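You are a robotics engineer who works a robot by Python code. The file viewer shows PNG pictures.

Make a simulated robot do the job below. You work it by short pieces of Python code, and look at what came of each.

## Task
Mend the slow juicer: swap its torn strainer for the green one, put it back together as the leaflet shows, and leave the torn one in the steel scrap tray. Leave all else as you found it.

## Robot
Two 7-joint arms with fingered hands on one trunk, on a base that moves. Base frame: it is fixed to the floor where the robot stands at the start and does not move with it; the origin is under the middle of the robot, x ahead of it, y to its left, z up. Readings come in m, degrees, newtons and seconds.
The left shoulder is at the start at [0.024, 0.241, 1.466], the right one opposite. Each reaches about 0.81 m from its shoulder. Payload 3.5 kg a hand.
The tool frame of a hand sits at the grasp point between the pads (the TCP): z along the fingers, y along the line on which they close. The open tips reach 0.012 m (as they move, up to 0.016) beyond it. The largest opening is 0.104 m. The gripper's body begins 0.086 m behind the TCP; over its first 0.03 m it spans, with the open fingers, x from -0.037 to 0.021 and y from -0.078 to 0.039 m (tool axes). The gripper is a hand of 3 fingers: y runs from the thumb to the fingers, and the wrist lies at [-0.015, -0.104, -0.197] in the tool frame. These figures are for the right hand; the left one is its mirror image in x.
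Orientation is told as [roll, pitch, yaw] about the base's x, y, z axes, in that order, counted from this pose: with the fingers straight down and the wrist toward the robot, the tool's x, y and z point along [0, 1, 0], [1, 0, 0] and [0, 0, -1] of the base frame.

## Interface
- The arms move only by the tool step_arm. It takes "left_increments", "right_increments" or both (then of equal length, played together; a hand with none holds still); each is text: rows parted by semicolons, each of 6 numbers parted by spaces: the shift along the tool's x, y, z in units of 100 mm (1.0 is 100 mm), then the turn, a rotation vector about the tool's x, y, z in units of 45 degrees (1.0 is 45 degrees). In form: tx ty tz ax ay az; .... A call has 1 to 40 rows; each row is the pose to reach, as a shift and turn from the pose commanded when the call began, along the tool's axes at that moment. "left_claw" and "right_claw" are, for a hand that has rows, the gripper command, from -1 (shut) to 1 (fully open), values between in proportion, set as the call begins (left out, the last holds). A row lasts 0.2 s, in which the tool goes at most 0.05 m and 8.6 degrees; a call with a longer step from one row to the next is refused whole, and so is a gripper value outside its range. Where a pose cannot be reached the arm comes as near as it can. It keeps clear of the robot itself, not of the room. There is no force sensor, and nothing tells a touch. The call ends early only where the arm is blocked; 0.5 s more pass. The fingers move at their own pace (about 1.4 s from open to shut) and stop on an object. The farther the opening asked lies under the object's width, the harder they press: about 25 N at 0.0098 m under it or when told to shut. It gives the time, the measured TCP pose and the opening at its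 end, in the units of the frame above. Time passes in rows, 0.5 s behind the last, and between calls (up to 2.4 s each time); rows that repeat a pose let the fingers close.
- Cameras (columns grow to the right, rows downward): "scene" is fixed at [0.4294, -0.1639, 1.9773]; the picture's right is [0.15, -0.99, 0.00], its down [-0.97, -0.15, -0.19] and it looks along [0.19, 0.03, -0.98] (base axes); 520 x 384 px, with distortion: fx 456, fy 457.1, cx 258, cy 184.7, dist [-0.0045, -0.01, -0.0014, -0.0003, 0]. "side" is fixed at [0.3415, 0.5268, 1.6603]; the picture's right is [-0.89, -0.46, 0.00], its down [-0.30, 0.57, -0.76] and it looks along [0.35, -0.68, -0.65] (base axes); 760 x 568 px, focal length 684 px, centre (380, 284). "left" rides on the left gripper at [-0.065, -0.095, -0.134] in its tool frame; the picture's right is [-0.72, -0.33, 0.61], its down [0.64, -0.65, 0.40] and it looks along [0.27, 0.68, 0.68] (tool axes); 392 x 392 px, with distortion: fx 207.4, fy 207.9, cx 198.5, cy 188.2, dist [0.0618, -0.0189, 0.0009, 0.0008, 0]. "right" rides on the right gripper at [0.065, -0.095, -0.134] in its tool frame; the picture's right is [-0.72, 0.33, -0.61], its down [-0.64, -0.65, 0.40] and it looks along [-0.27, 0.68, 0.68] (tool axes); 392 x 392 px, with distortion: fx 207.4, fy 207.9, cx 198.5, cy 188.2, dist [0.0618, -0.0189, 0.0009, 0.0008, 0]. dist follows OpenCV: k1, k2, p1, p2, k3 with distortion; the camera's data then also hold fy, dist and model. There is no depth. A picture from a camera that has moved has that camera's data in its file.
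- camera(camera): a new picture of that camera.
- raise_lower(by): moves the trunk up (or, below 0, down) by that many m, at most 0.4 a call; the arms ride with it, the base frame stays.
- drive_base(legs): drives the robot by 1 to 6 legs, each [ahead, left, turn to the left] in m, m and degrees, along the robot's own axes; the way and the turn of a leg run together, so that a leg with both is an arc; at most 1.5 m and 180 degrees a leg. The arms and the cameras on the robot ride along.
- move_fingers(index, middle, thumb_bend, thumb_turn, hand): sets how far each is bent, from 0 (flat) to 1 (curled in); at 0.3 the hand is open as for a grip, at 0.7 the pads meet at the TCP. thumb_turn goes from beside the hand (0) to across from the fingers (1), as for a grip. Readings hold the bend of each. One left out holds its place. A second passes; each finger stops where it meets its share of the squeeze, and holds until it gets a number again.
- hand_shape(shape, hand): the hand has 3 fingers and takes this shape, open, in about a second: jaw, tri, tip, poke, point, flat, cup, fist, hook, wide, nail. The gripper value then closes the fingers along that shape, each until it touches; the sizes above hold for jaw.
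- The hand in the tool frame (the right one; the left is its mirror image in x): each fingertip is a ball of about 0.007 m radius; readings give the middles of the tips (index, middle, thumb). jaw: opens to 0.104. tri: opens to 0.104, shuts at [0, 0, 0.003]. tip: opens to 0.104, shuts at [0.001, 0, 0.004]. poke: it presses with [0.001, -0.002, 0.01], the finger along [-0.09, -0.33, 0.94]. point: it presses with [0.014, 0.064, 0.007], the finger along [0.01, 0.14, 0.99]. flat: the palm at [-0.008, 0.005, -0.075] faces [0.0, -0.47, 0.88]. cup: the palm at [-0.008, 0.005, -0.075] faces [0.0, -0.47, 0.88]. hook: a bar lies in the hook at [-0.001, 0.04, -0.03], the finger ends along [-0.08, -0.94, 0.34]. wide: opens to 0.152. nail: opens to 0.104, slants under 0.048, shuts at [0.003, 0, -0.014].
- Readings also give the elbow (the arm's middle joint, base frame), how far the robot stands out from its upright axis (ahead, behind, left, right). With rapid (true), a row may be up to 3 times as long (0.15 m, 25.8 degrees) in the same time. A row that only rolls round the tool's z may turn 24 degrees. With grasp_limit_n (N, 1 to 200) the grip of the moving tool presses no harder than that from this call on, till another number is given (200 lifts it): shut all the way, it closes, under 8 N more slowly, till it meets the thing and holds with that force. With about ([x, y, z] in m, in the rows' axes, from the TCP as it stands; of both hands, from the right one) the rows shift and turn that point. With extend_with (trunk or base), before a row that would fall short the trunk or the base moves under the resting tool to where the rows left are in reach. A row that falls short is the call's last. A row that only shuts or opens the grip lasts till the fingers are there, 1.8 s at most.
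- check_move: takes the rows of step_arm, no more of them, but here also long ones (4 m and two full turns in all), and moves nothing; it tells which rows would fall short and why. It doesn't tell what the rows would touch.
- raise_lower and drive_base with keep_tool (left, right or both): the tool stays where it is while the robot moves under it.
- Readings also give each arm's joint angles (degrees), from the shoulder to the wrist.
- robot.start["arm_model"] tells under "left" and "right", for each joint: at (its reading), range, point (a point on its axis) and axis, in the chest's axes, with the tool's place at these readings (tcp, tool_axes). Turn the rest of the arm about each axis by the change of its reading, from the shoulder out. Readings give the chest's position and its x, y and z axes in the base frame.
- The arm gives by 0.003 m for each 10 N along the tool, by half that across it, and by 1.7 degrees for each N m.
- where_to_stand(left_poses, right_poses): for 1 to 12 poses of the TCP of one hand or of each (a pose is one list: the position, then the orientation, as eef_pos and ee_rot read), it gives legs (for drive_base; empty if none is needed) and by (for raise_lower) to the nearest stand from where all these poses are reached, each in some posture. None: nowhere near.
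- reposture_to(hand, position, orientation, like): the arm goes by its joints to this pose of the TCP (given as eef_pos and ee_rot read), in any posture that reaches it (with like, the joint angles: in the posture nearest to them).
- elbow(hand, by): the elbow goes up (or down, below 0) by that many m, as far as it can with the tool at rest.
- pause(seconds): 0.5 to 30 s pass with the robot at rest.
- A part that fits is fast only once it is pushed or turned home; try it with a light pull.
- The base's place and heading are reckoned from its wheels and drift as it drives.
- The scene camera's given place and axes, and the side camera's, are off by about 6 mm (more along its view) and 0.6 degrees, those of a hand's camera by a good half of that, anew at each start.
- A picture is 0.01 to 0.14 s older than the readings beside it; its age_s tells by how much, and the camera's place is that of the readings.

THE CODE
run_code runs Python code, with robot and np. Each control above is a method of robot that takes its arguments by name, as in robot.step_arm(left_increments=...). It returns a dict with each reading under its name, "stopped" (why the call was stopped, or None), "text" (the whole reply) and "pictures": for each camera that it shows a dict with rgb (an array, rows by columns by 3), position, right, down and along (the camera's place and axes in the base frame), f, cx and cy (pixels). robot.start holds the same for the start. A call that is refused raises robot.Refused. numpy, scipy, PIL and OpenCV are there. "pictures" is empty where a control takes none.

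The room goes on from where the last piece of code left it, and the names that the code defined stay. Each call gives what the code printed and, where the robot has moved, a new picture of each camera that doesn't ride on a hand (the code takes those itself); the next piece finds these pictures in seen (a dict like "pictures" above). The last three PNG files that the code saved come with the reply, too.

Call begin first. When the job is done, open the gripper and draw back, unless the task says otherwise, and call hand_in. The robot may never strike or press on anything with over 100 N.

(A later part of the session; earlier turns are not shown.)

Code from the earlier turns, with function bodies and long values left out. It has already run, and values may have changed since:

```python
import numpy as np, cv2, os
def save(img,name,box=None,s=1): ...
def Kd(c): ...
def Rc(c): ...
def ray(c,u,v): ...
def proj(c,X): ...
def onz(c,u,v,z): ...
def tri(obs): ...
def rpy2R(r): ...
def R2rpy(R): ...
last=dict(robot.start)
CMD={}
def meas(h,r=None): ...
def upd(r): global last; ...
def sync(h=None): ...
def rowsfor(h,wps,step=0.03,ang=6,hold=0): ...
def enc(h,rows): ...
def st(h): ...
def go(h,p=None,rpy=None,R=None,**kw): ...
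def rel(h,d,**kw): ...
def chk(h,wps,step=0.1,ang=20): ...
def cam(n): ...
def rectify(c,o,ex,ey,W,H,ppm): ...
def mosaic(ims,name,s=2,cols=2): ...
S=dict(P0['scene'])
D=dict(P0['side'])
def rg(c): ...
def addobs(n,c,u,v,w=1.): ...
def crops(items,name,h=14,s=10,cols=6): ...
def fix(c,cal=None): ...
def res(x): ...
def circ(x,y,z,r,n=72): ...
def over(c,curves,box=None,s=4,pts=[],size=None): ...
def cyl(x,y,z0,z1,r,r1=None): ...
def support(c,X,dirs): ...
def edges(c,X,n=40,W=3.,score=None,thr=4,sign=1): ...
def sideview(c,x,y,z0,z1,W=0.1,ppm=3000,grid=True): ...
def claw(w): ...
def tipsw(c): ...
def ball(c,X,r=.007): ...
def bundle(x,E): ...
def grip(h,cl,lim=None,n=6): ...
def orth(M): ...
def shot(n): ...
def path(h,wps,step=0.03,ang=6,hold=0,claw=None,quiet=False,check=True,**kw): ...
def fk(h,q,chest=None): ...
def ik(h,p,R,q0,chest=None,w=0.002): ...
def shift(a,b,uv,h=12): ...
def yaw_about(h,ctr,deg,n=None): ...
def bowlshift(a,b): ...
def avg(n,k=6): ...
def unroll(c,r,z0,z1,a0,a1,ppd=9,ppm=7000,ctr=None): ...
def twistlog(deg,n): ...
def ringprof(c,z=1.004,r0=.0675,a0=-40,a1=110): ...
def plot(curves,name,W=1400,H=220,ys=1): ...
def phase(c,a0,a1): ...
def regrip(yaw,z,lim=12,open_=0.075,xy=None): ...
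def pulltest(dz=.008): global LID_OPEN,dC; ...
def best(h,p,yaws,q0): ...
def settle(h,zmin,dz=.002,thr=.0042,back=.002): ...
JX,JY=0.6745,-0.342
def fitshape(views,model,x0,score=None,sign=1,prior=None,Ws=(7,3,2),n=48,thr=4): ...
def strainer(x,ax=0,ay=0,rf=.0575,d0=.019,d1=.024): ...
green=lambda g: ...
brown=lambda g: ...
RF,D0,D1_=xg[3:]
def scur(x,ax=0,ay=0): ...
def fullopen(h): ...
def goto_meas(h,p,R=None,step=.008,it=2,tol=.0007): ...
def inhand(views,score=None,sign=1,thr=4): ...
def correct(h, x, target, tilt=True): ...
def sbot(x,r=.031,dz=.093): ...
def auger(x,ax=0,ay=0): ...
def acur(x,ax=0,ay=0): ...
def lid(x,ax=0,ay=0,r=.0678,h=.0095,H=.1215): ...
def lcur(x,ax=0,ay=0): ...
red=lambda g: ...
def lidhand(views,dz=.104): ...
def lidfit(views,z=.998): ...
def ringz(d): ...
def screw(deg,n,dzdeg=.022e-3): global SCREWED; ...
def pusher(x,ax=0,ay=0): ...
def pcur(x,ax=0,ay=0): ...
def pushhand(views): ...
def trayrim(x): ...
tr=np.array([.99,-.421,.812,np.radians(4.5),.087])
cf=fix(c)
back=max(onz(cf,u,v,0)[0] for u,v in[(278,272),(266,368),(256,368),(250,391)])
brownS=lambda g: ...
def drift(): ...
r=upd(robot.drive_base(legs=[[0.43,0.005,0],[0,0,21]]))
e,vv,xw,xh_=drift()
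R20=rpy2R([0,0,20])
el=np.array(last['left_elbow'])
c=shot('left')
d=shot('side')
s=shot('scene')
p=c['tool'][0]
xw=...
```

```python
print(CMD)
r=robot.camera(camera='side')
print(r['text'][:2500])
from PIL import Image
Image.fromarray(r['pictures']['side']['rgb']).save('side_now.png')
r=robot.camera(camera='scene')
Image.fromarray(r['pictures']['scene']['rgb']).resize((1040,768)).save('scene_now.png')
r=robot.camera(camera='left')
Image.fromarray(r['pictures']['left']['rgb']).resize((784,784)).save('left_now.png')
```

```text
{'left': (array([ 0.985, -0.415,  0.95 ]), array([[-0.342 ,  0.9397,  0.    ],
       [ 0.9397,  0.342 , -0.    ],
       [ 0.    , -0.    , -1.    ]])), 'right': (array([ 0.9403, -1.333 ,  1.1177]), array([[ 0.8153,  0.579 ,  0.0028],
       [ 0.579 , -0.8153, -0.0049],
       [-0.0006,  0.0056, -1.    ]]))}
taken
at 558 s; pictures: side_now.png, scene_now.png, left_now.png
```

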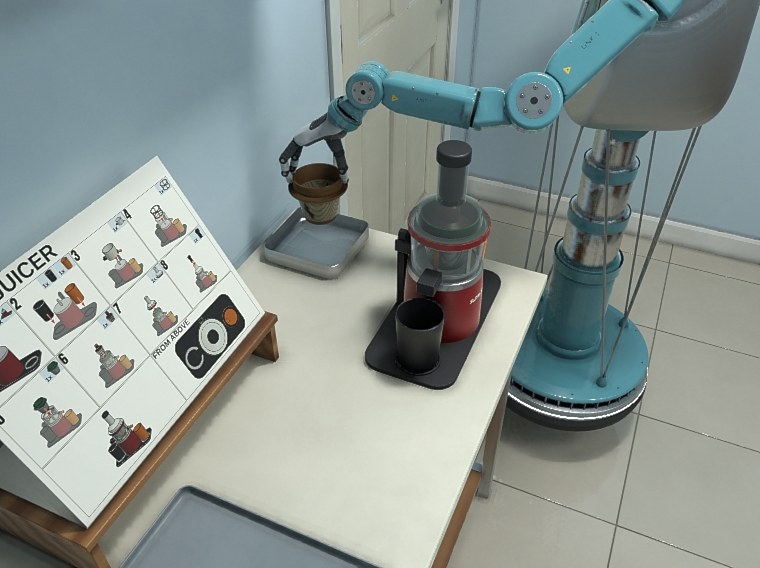

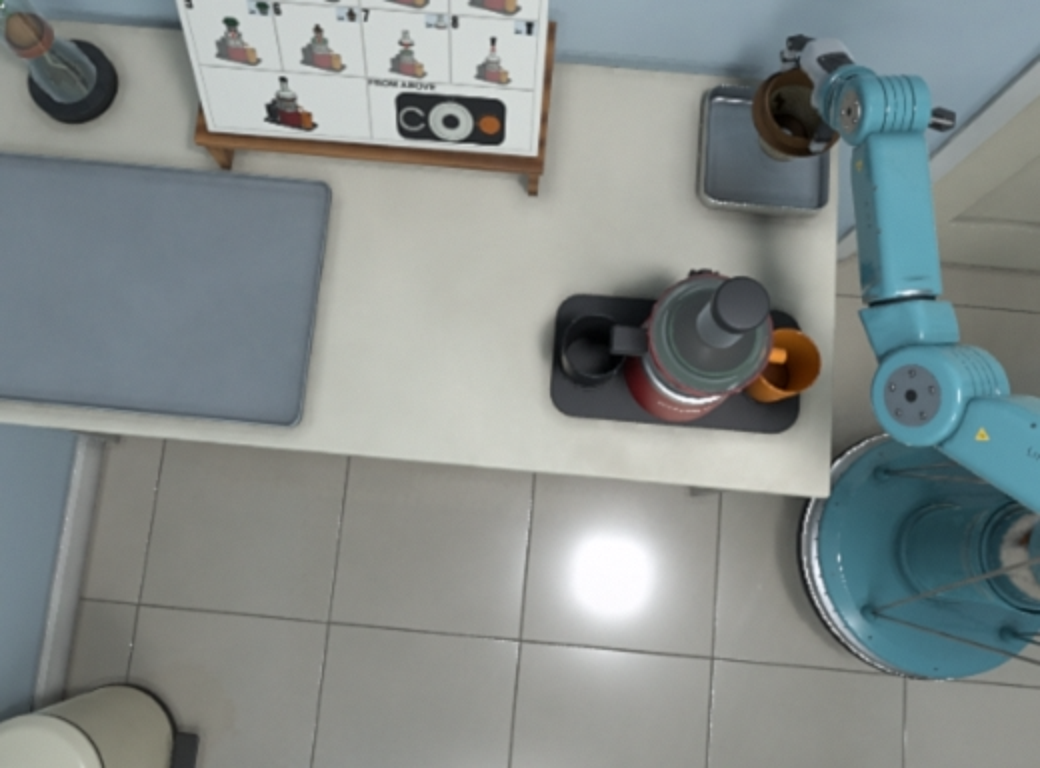

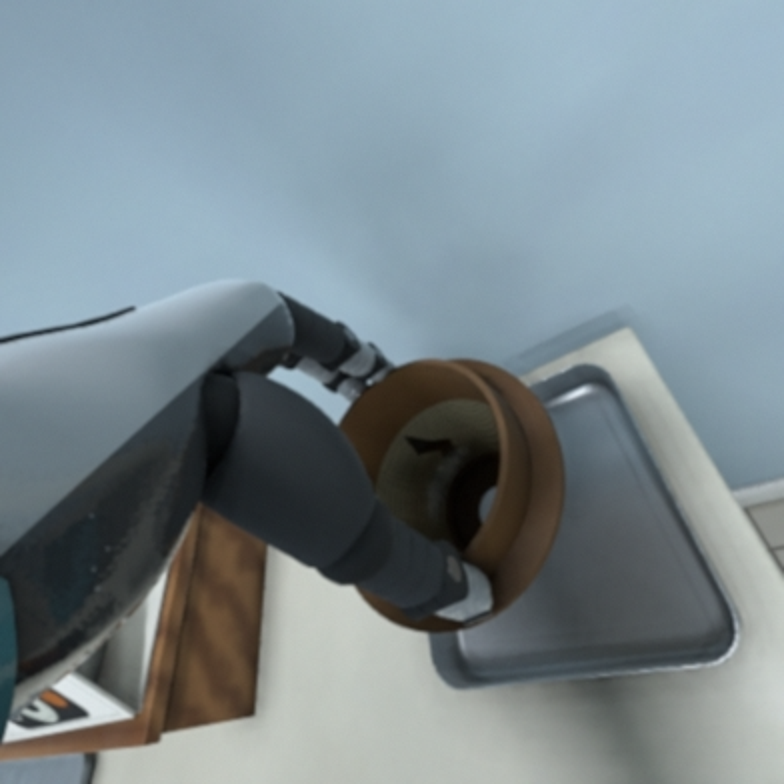

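```python
go('left',[.989,-.408,.92],R=R20,step=.008)
print(last['left_elbow'] if 'left_elbow' in last else [k for k in last])
e=np.array(last['left_elbow']); print('elbow dist',np.hypot(e[0]-.674,e[1]-.013+.342))
if np.hypot(e[0]-.674,e[1]-.013+.342)>.155:
    go('left',[.989,-.408,.888],R=R20,step=.008)
    e=np.array(last['left_elbow']); print(e,'elbow dist',np.hypot(e[0]-.674,e[1]-.013+.342))
r=robot.camera(camera='left')
Image.fromarray(r['pictures']['left']['rgb']).resize((784,784)).save('left_now.png')
```

```text
left t 559.0 pos [0.9896, -0.4071, 0.9214] rot [0.0, 0.1, 20.0] w 0.0929 bend [0.34, 0.35, 0.35, 0.98] q [42.8, 22.9, -22.5, 55.7, 28.6, -53.3, 4.6]
   err mm [0.6 0.9 1.4] deg [-0.   0.1  0. ] elbow [0.6215, -0.5233, 1.1438]
[0.6215, -0.5233, 1.1438]
elbow dist 0.2012678315081672
left t 560.2 pos [0.9893, -0.4072, 0.8884] rot [0.0, 0.1, 20.0] w 0.0929 bend [0.34, 0.35, 0.35, 0.98] q [43.4, 20.7, -22.8, 47.7, 29.0, -46.9, 1.8]
   err mm [0.3 0.8 0.4] deg [-0.   0.1  0. ] elbow [0.632, -0.5293, 1.1385]
[ 0.632  -0.5293  1.1385] elbow dist 0.20465602849659717
at 560 s; pictures: scene, side, left_now.png
```

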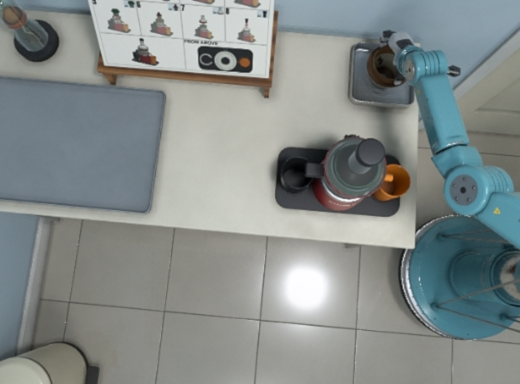

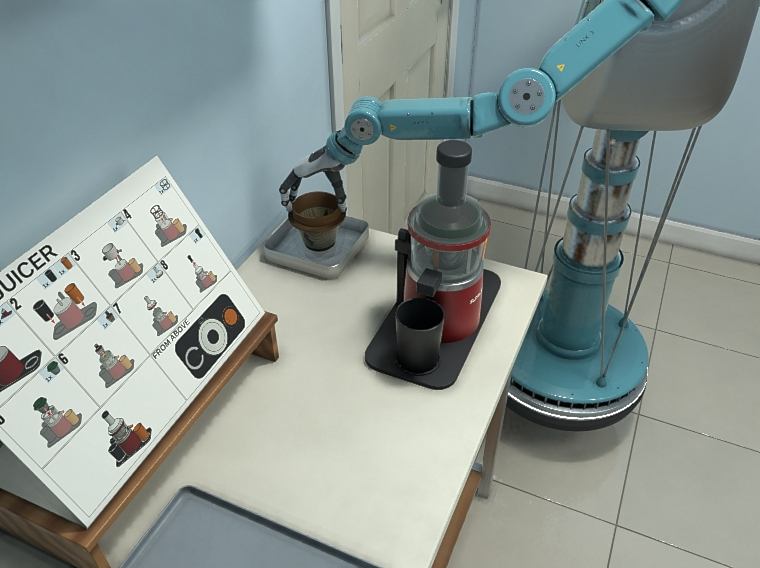

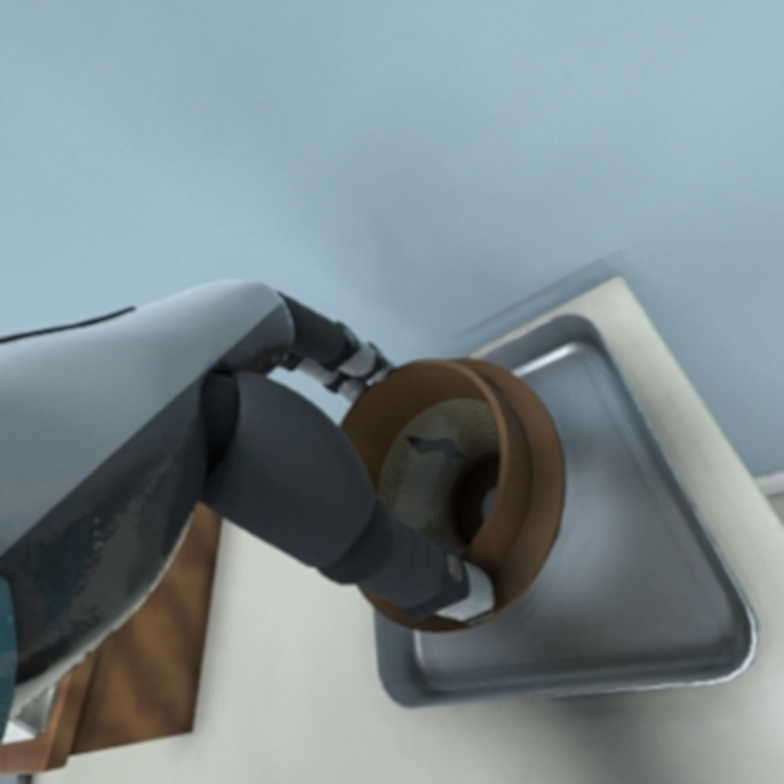

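```python
print(settle('left',0.869,thr=.003,back=.001))
r=robot.camera(camera='left')
Image.fromarray(r['pictures']['left']['rgb']).resize((784,784)).save('left_now.png')
r=robot.camera(camera='side')
Image.fromarray(r['pictures']['side']['rgb']).crop((240,140,400,300)).resize((800,800),Image.BICUBIC).save('side_now.png')
```

```text
cmd 0.8860 meas 0.8865 0.0929 [0.1, 0.1, 20.0]
  cmd 0.8840 meas 0.8842 0.0929 [0.1, 0.0, 20.0]
  cmd 0.8820 meas 0.8832 0.0929 [0.0, 0.1, 20.0]
  cmd 0.8800 meas 0.8809 0.0929 [0.0, 0.1, 20.1]
  cmd 0.8780 meas 0.8793 0.0929 [0.0, 0.0, 20.0]
  cmd 0.8760 meas 0.8776 0.0929 [0.0, 0.0, 20.0]
  cmd 0.8740 meas 0.8773 0.0928 [0.0, 0.0, 20.1]
True
at 564 s; pictures: scene, side, left_now.png, side_now.png
```

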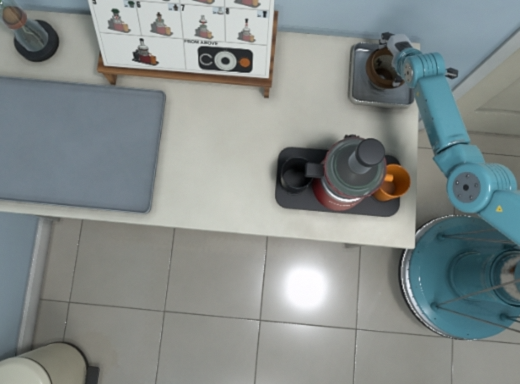

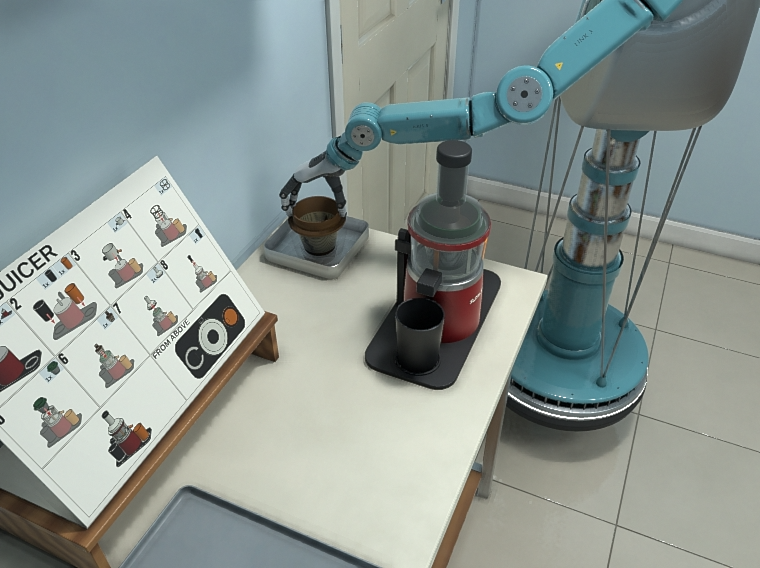

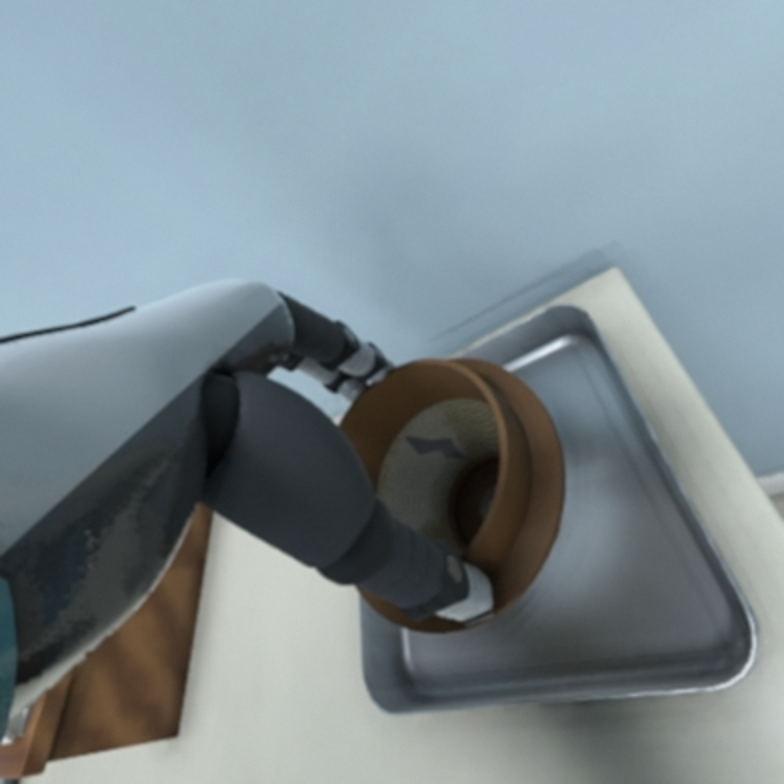

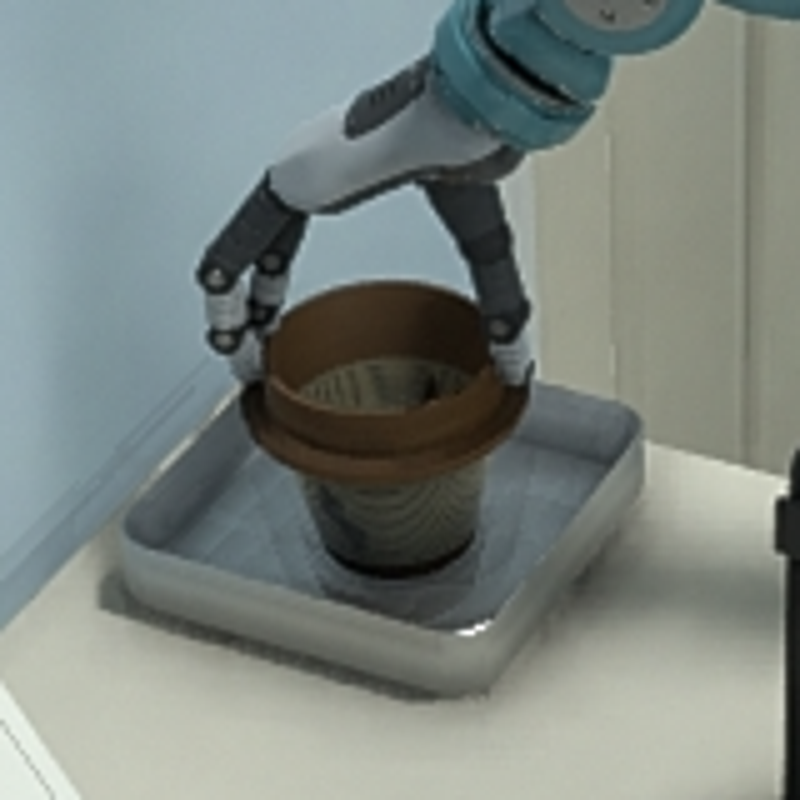

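```python
rel('left',[0,0,.001],quiet=True,check=False)
grip('left',.55,n=4)
print(last['left_width'])
r=robot.camera(camera='side')
a=Image.fromarray(r['pictures']['side']['rgb']).crop((240,140,400,300)).resize((640,640),Image.BICUBIC)
if last['left_width']>0.108:
    rel('left',[0,0,.07],step=.010)
r=robot.camera(camera='side')
b=Image.fromarray(r['pictures']['side']['rgb']).crop((240,140,400,300)).resize((640,640),Image.BICUBIC)
m=Image.new('RGB',(1280,640));m.paste(a,(0,0));m.paste(b,(640,0));m.save('side_now.png')
r=robot.camera(camera='left')
Image.fromarray(r['pictures']['left']['rgb']).resize((784,784)).save('left_now.png')
```

```text
left t 567.0 pos [0.9901, -0.408, 0.8762] rot [0.1, 0.1, 20.1] w 0.1186 bend [0.27, 0.26, 0.08, 0.98] q [44.0, 19.6, -22.9, 43.9, 29.3, -44.2, 0.6]
   err mm [1.1 0.  0.2] deg [0.1 0.1 0.1] elbow [0.6364, -0.5367, 1.1398]
   tips [[-0.0055, 0.0658, -0.0017], [0.0118, 0.0663, -0.0005], [0.0009, -0.0653, -0.0017]]
0.1186
left t 568.8 pos [0.9883, -0.4064, 0.947] rot [0.1, 0.1, 20.2] w 0.1186 bend [0.27, 0.26, 0.08, 0.98] q [43.1, 24.1, -21.6, 60.5, 28.4, -58.0, 5.9]
   err mm [-0.7  1.6  1. ] deg [0.1 0.1 0.2] elbow [0.6212, -0.5174, 1.1442]
at 569 s; pictures: scene, side, side_now.png, left_now.png
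```

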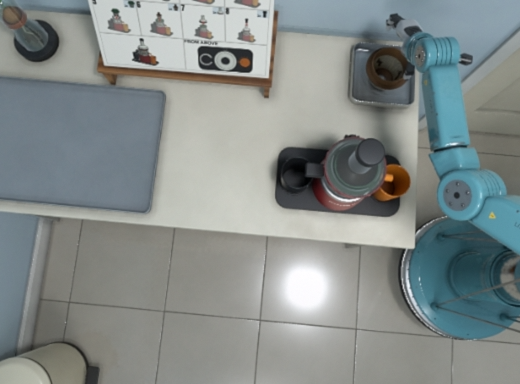

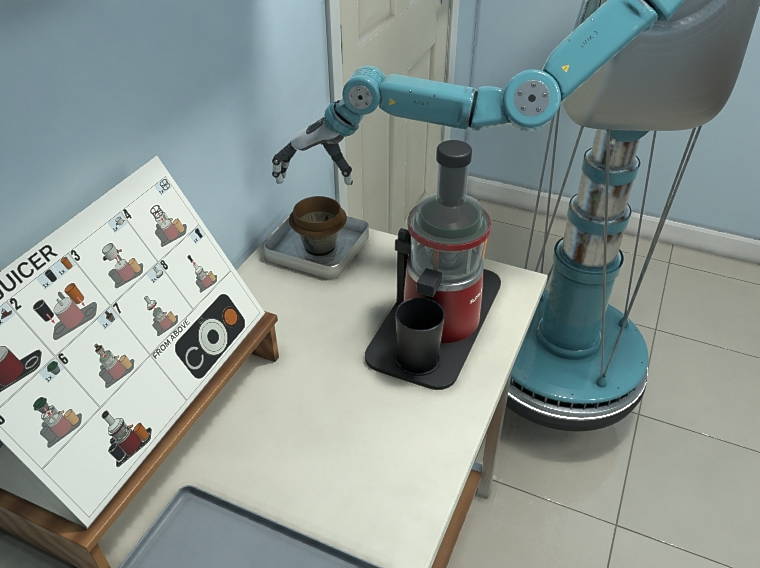

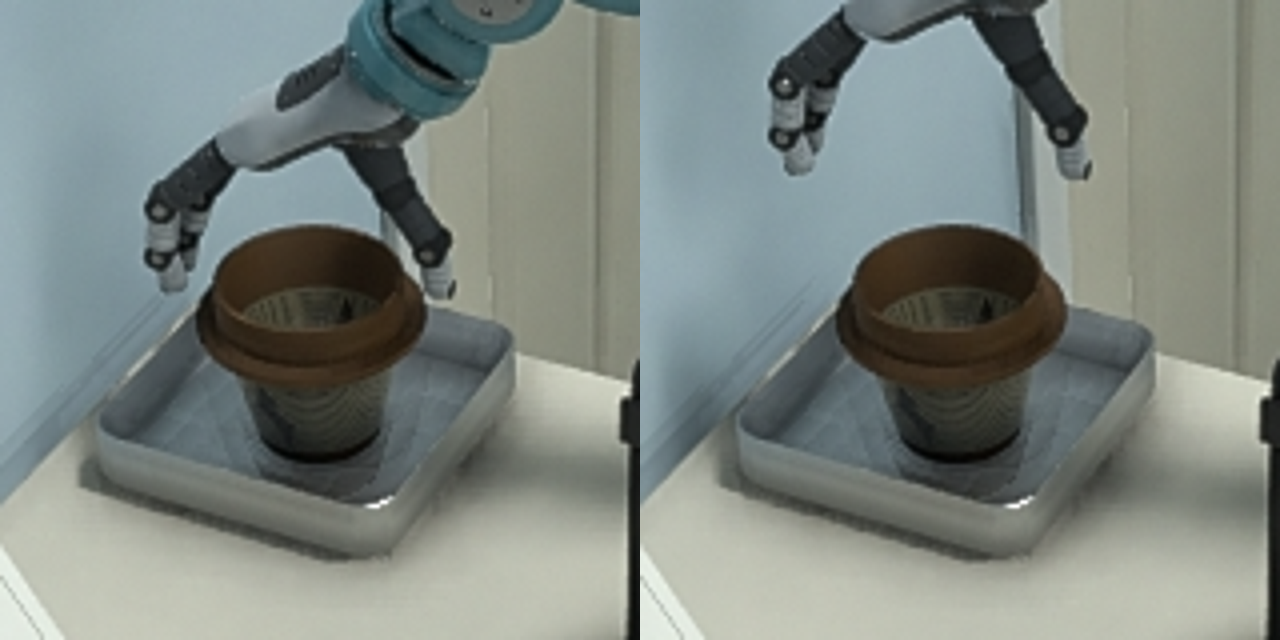

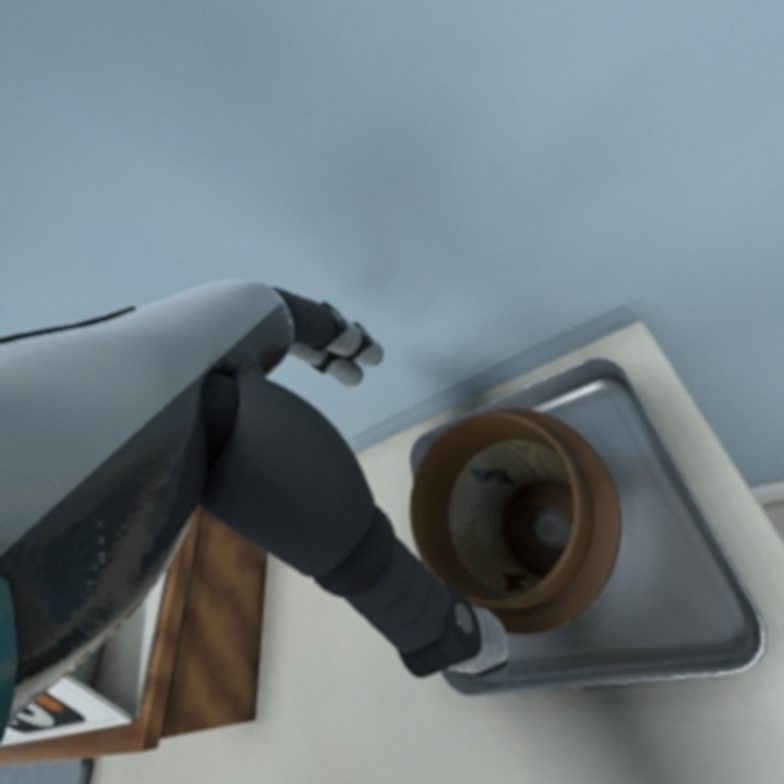

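```python
def edist():
    e=np.array(last['left_elbow']); return np.hypot(e[0]-.674,e[1]-.013+.342)
for p in ([.97,-.43,.985],[.925,-.47,1.0],[.88,-.52,1.0]):
    go('left',p,R=R20,step=.015); print('elbow dist',edist())
    if edist()<.16: break
```

```text
left t 570.0 pos [0.9691, -0.4279, 0.9853] rot [0.1, 0.1, 20.2] w 0.1186 bend [0.27, 0.26, 0.08, 0.98] q [38.7, 27.3, -20.5, 77.3, 27.3, -68.5, 12.1]
   err mm [-0.9  2.1  0.3] deg [0.1 0.1 0.2] elbow [0.5951, -0.509, 1.134]
elbow dist 0.19653297433255318
left t 571.5 pos [0.9256, -0.4716, 1.0009] rot [0.1, 0.0, 20.2] w 0.1186 bend [0.27, 0.26, 0.08, 0.98] q [29.9, 31.3, -19.8, 96.7, 26.0, -76.6, 20.7]
   err mm [ 0.6 -1.6  0.9] deg [0.1 0.  0.2] elbow [0.5529, -0.5045, 1.1197]
elbow dist 0.21322631169721995
left t 572.9 pos [0.879, -0.5193, 1.0008] rot [0.1, 0.0, 20.2] w 0.1186 bend [0.27, 0.26, 0.08, 0.98] q [20.4, 32.7, -19.5, 113.0, 22.0, -82.3, 27.9]
   err mm [-1.   0.7  0.8] deg [0.1 0.  0.2] elbow [0.5164, -0.5098, 1.1]
elbow dist 0.2398466176538665
at 573 s; pictures: scene, side
```

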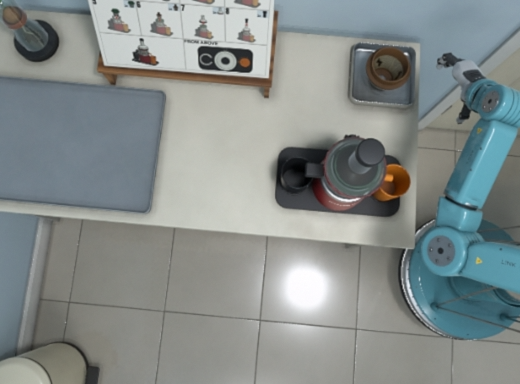

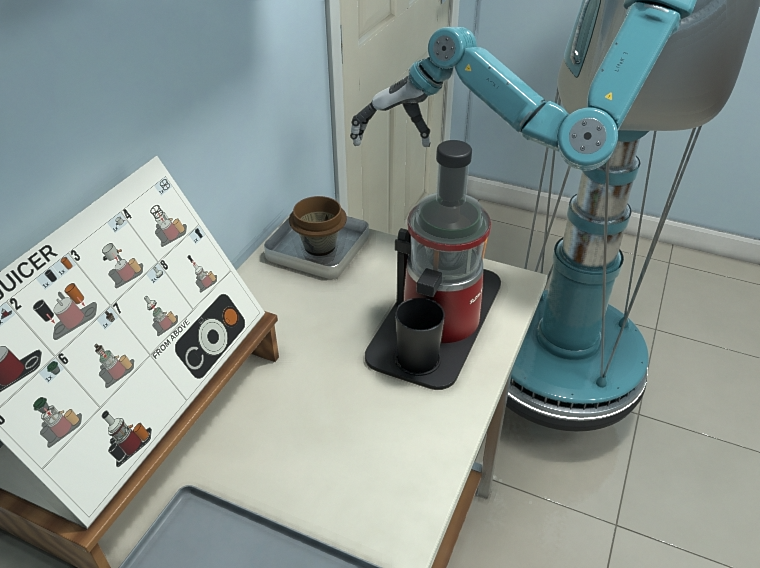

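```python
go('left',[.89,-.62,1.03],R=R20,step=.02,claw=1); print('elbow dist',edist())
grip('right',1,n=2)
robot.pause(seconds=2)
d=robot.camera(camera='side')['pictures']['side']; s=robot.camera(camera='scene')['pictures']['scene']
def rgb(x): return x['rgb'] if isinstance(x,dict) else x
try:
    print('pusher',shift(D,d,(453,153),14)); print('bowl',bowlshift(D,d))
    for nm,pt in (('lid',(450,215)),('black cup',(420,320)),('tray',(275,252)),('leaflet',(160,200))): print(nm,shift(D,d,pt,14))
except Exception as e: print('err',e)
m=Image.new('RGB',(1520,568));m.paste(Image.fromarray(rgb(D)),(0,0));m.paste(Image.fromarray(rgb(d)),(760,0));m.save('cmp_side.png')
m=Image.new('RGB',(1560,576));m.paste(Image.fromarray(rgb(S)).resize((780,576)),(0,0));m.paste(Image.fromarray(rgb(s)).resize((780,576)),(780,0));m.save('cmp_scene.png')
bx=(370,130,520,390)
m=Image.new('RGB',(1200,1040));m.paste(Image.fromarray(rgb(D)).crop(bx).resize((600,1040),Image.BICUBIC),(0,0));m.paste(Image.fromarray(rgb(d)).crop(bx).resize((600,1040),Image.BICUBIC),(600,0));m.save('cmp_j.png')
```

```text
left t 574.6 pos [0.8903, -0.6188, 1.0311] rot [0.1, 0.1, 20.2] w 0.1519 bend [0.14, 0.16, 0.0, 1.0] q [25.7, 21.6, -30.0, 120.1, 11.1, -96.7, 35.9]
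   err mm [0.3 1.2 1.1] deg [0.1 0.1 0.2] elbow [0.5659, -0.5574, 1.0873]
elbow dist 0.2526898692072953
right t 580.1 pos [0.9403, -1.3324, 1.1179] rot [0.1, -0.3, -54.6] w 0.0954 bend [0.31, 0.3, 0.36, 0.97] q [62.8, 112.4, -73.8, 139.7, 52.2, -85.7, 110.6]
   err mm [0.  0.6 0.2] deg [ 0.1 -0.1  0. ] elbow [0.6703, -1.4428, 1.392]
   tips [[0.0063, 0.057, 0.0025], [-0.0116, 0.0583, 0.0035], [0.0, -0.0585, 0.0015]]
pusher [ 0.66 -0.38]
bowl {'spout': array([0.24, 0.05], dtype=float32), 'fork': array([ 0.7 , -0.24], dtype=float32), 'ring': array([0.64, 0.22], dtype=float32), 'text': array([-0.03,  0.01], dtype=float32), 'wiper': array([0.59, 0.79], dtype=float32), 'plate': array([ 0.  , -0.02], dtype=float32)}
lid [0.61 0.22]
black cup [0.08 0.06]
tray [0.25 0.1 ]
leaflet [-0.01  0.  ]
at 584 s; pictures: scene, side, cmp_side.png, cmp_scene.png, cmp_j.png
```

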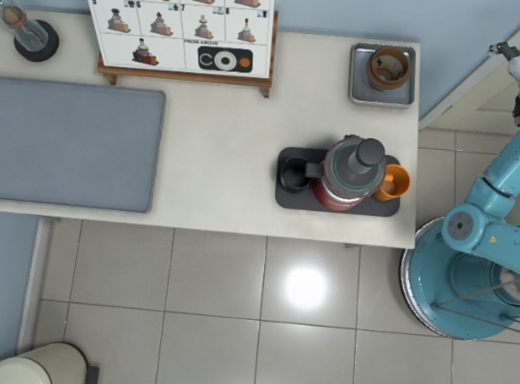

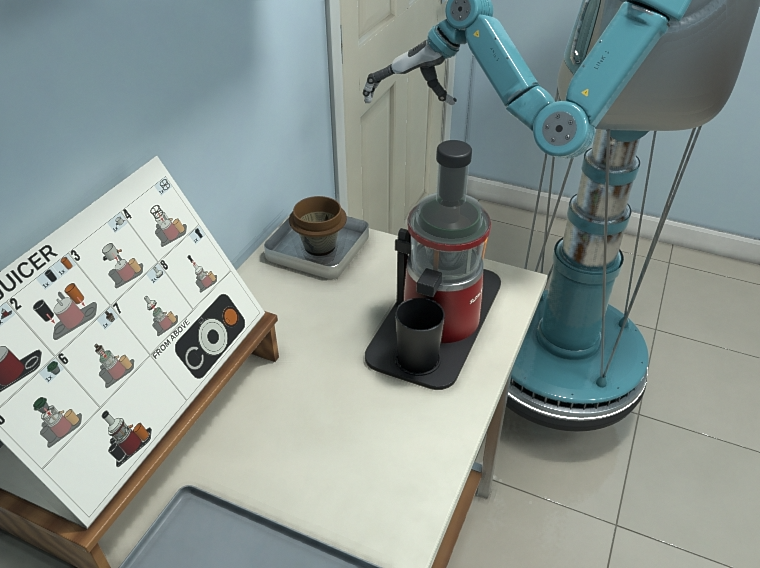

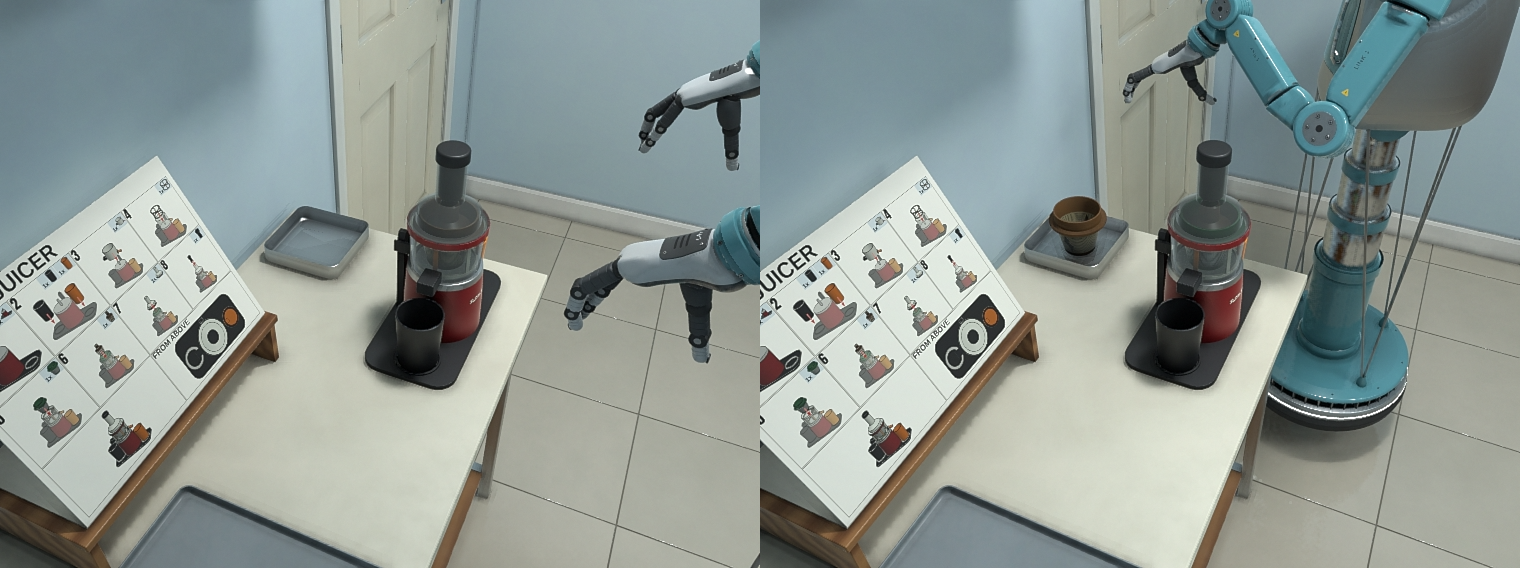

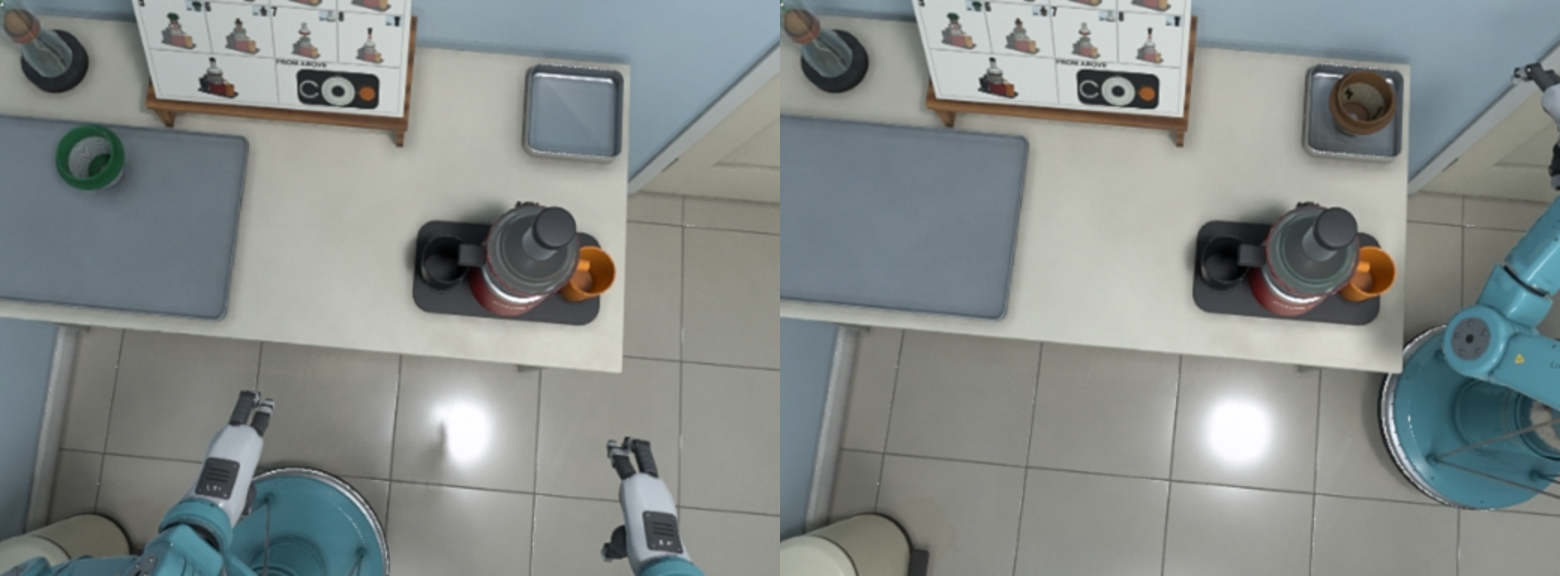

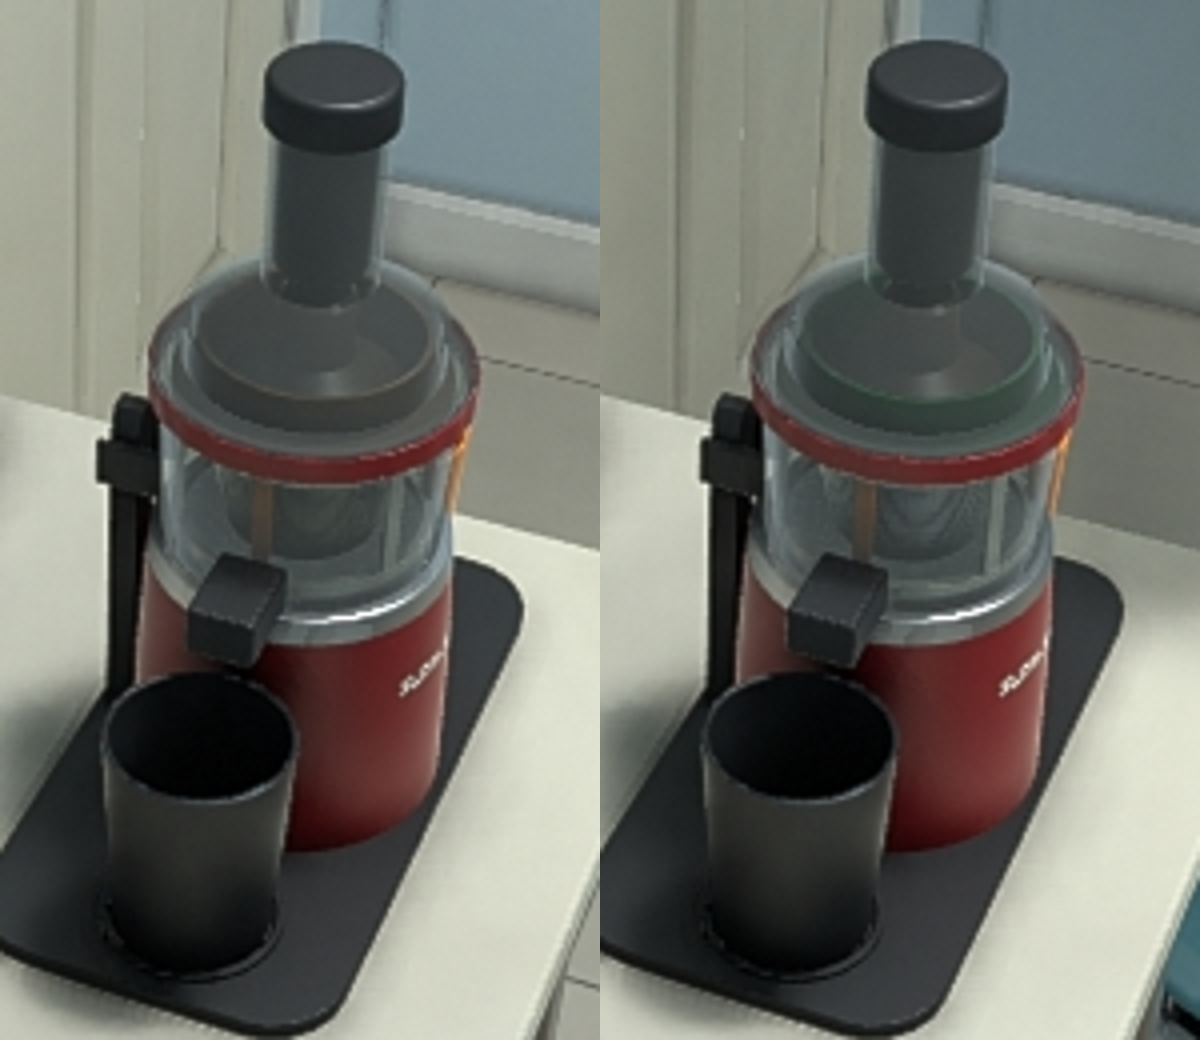

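Request:
hand_in()

```text
Handed in.
```

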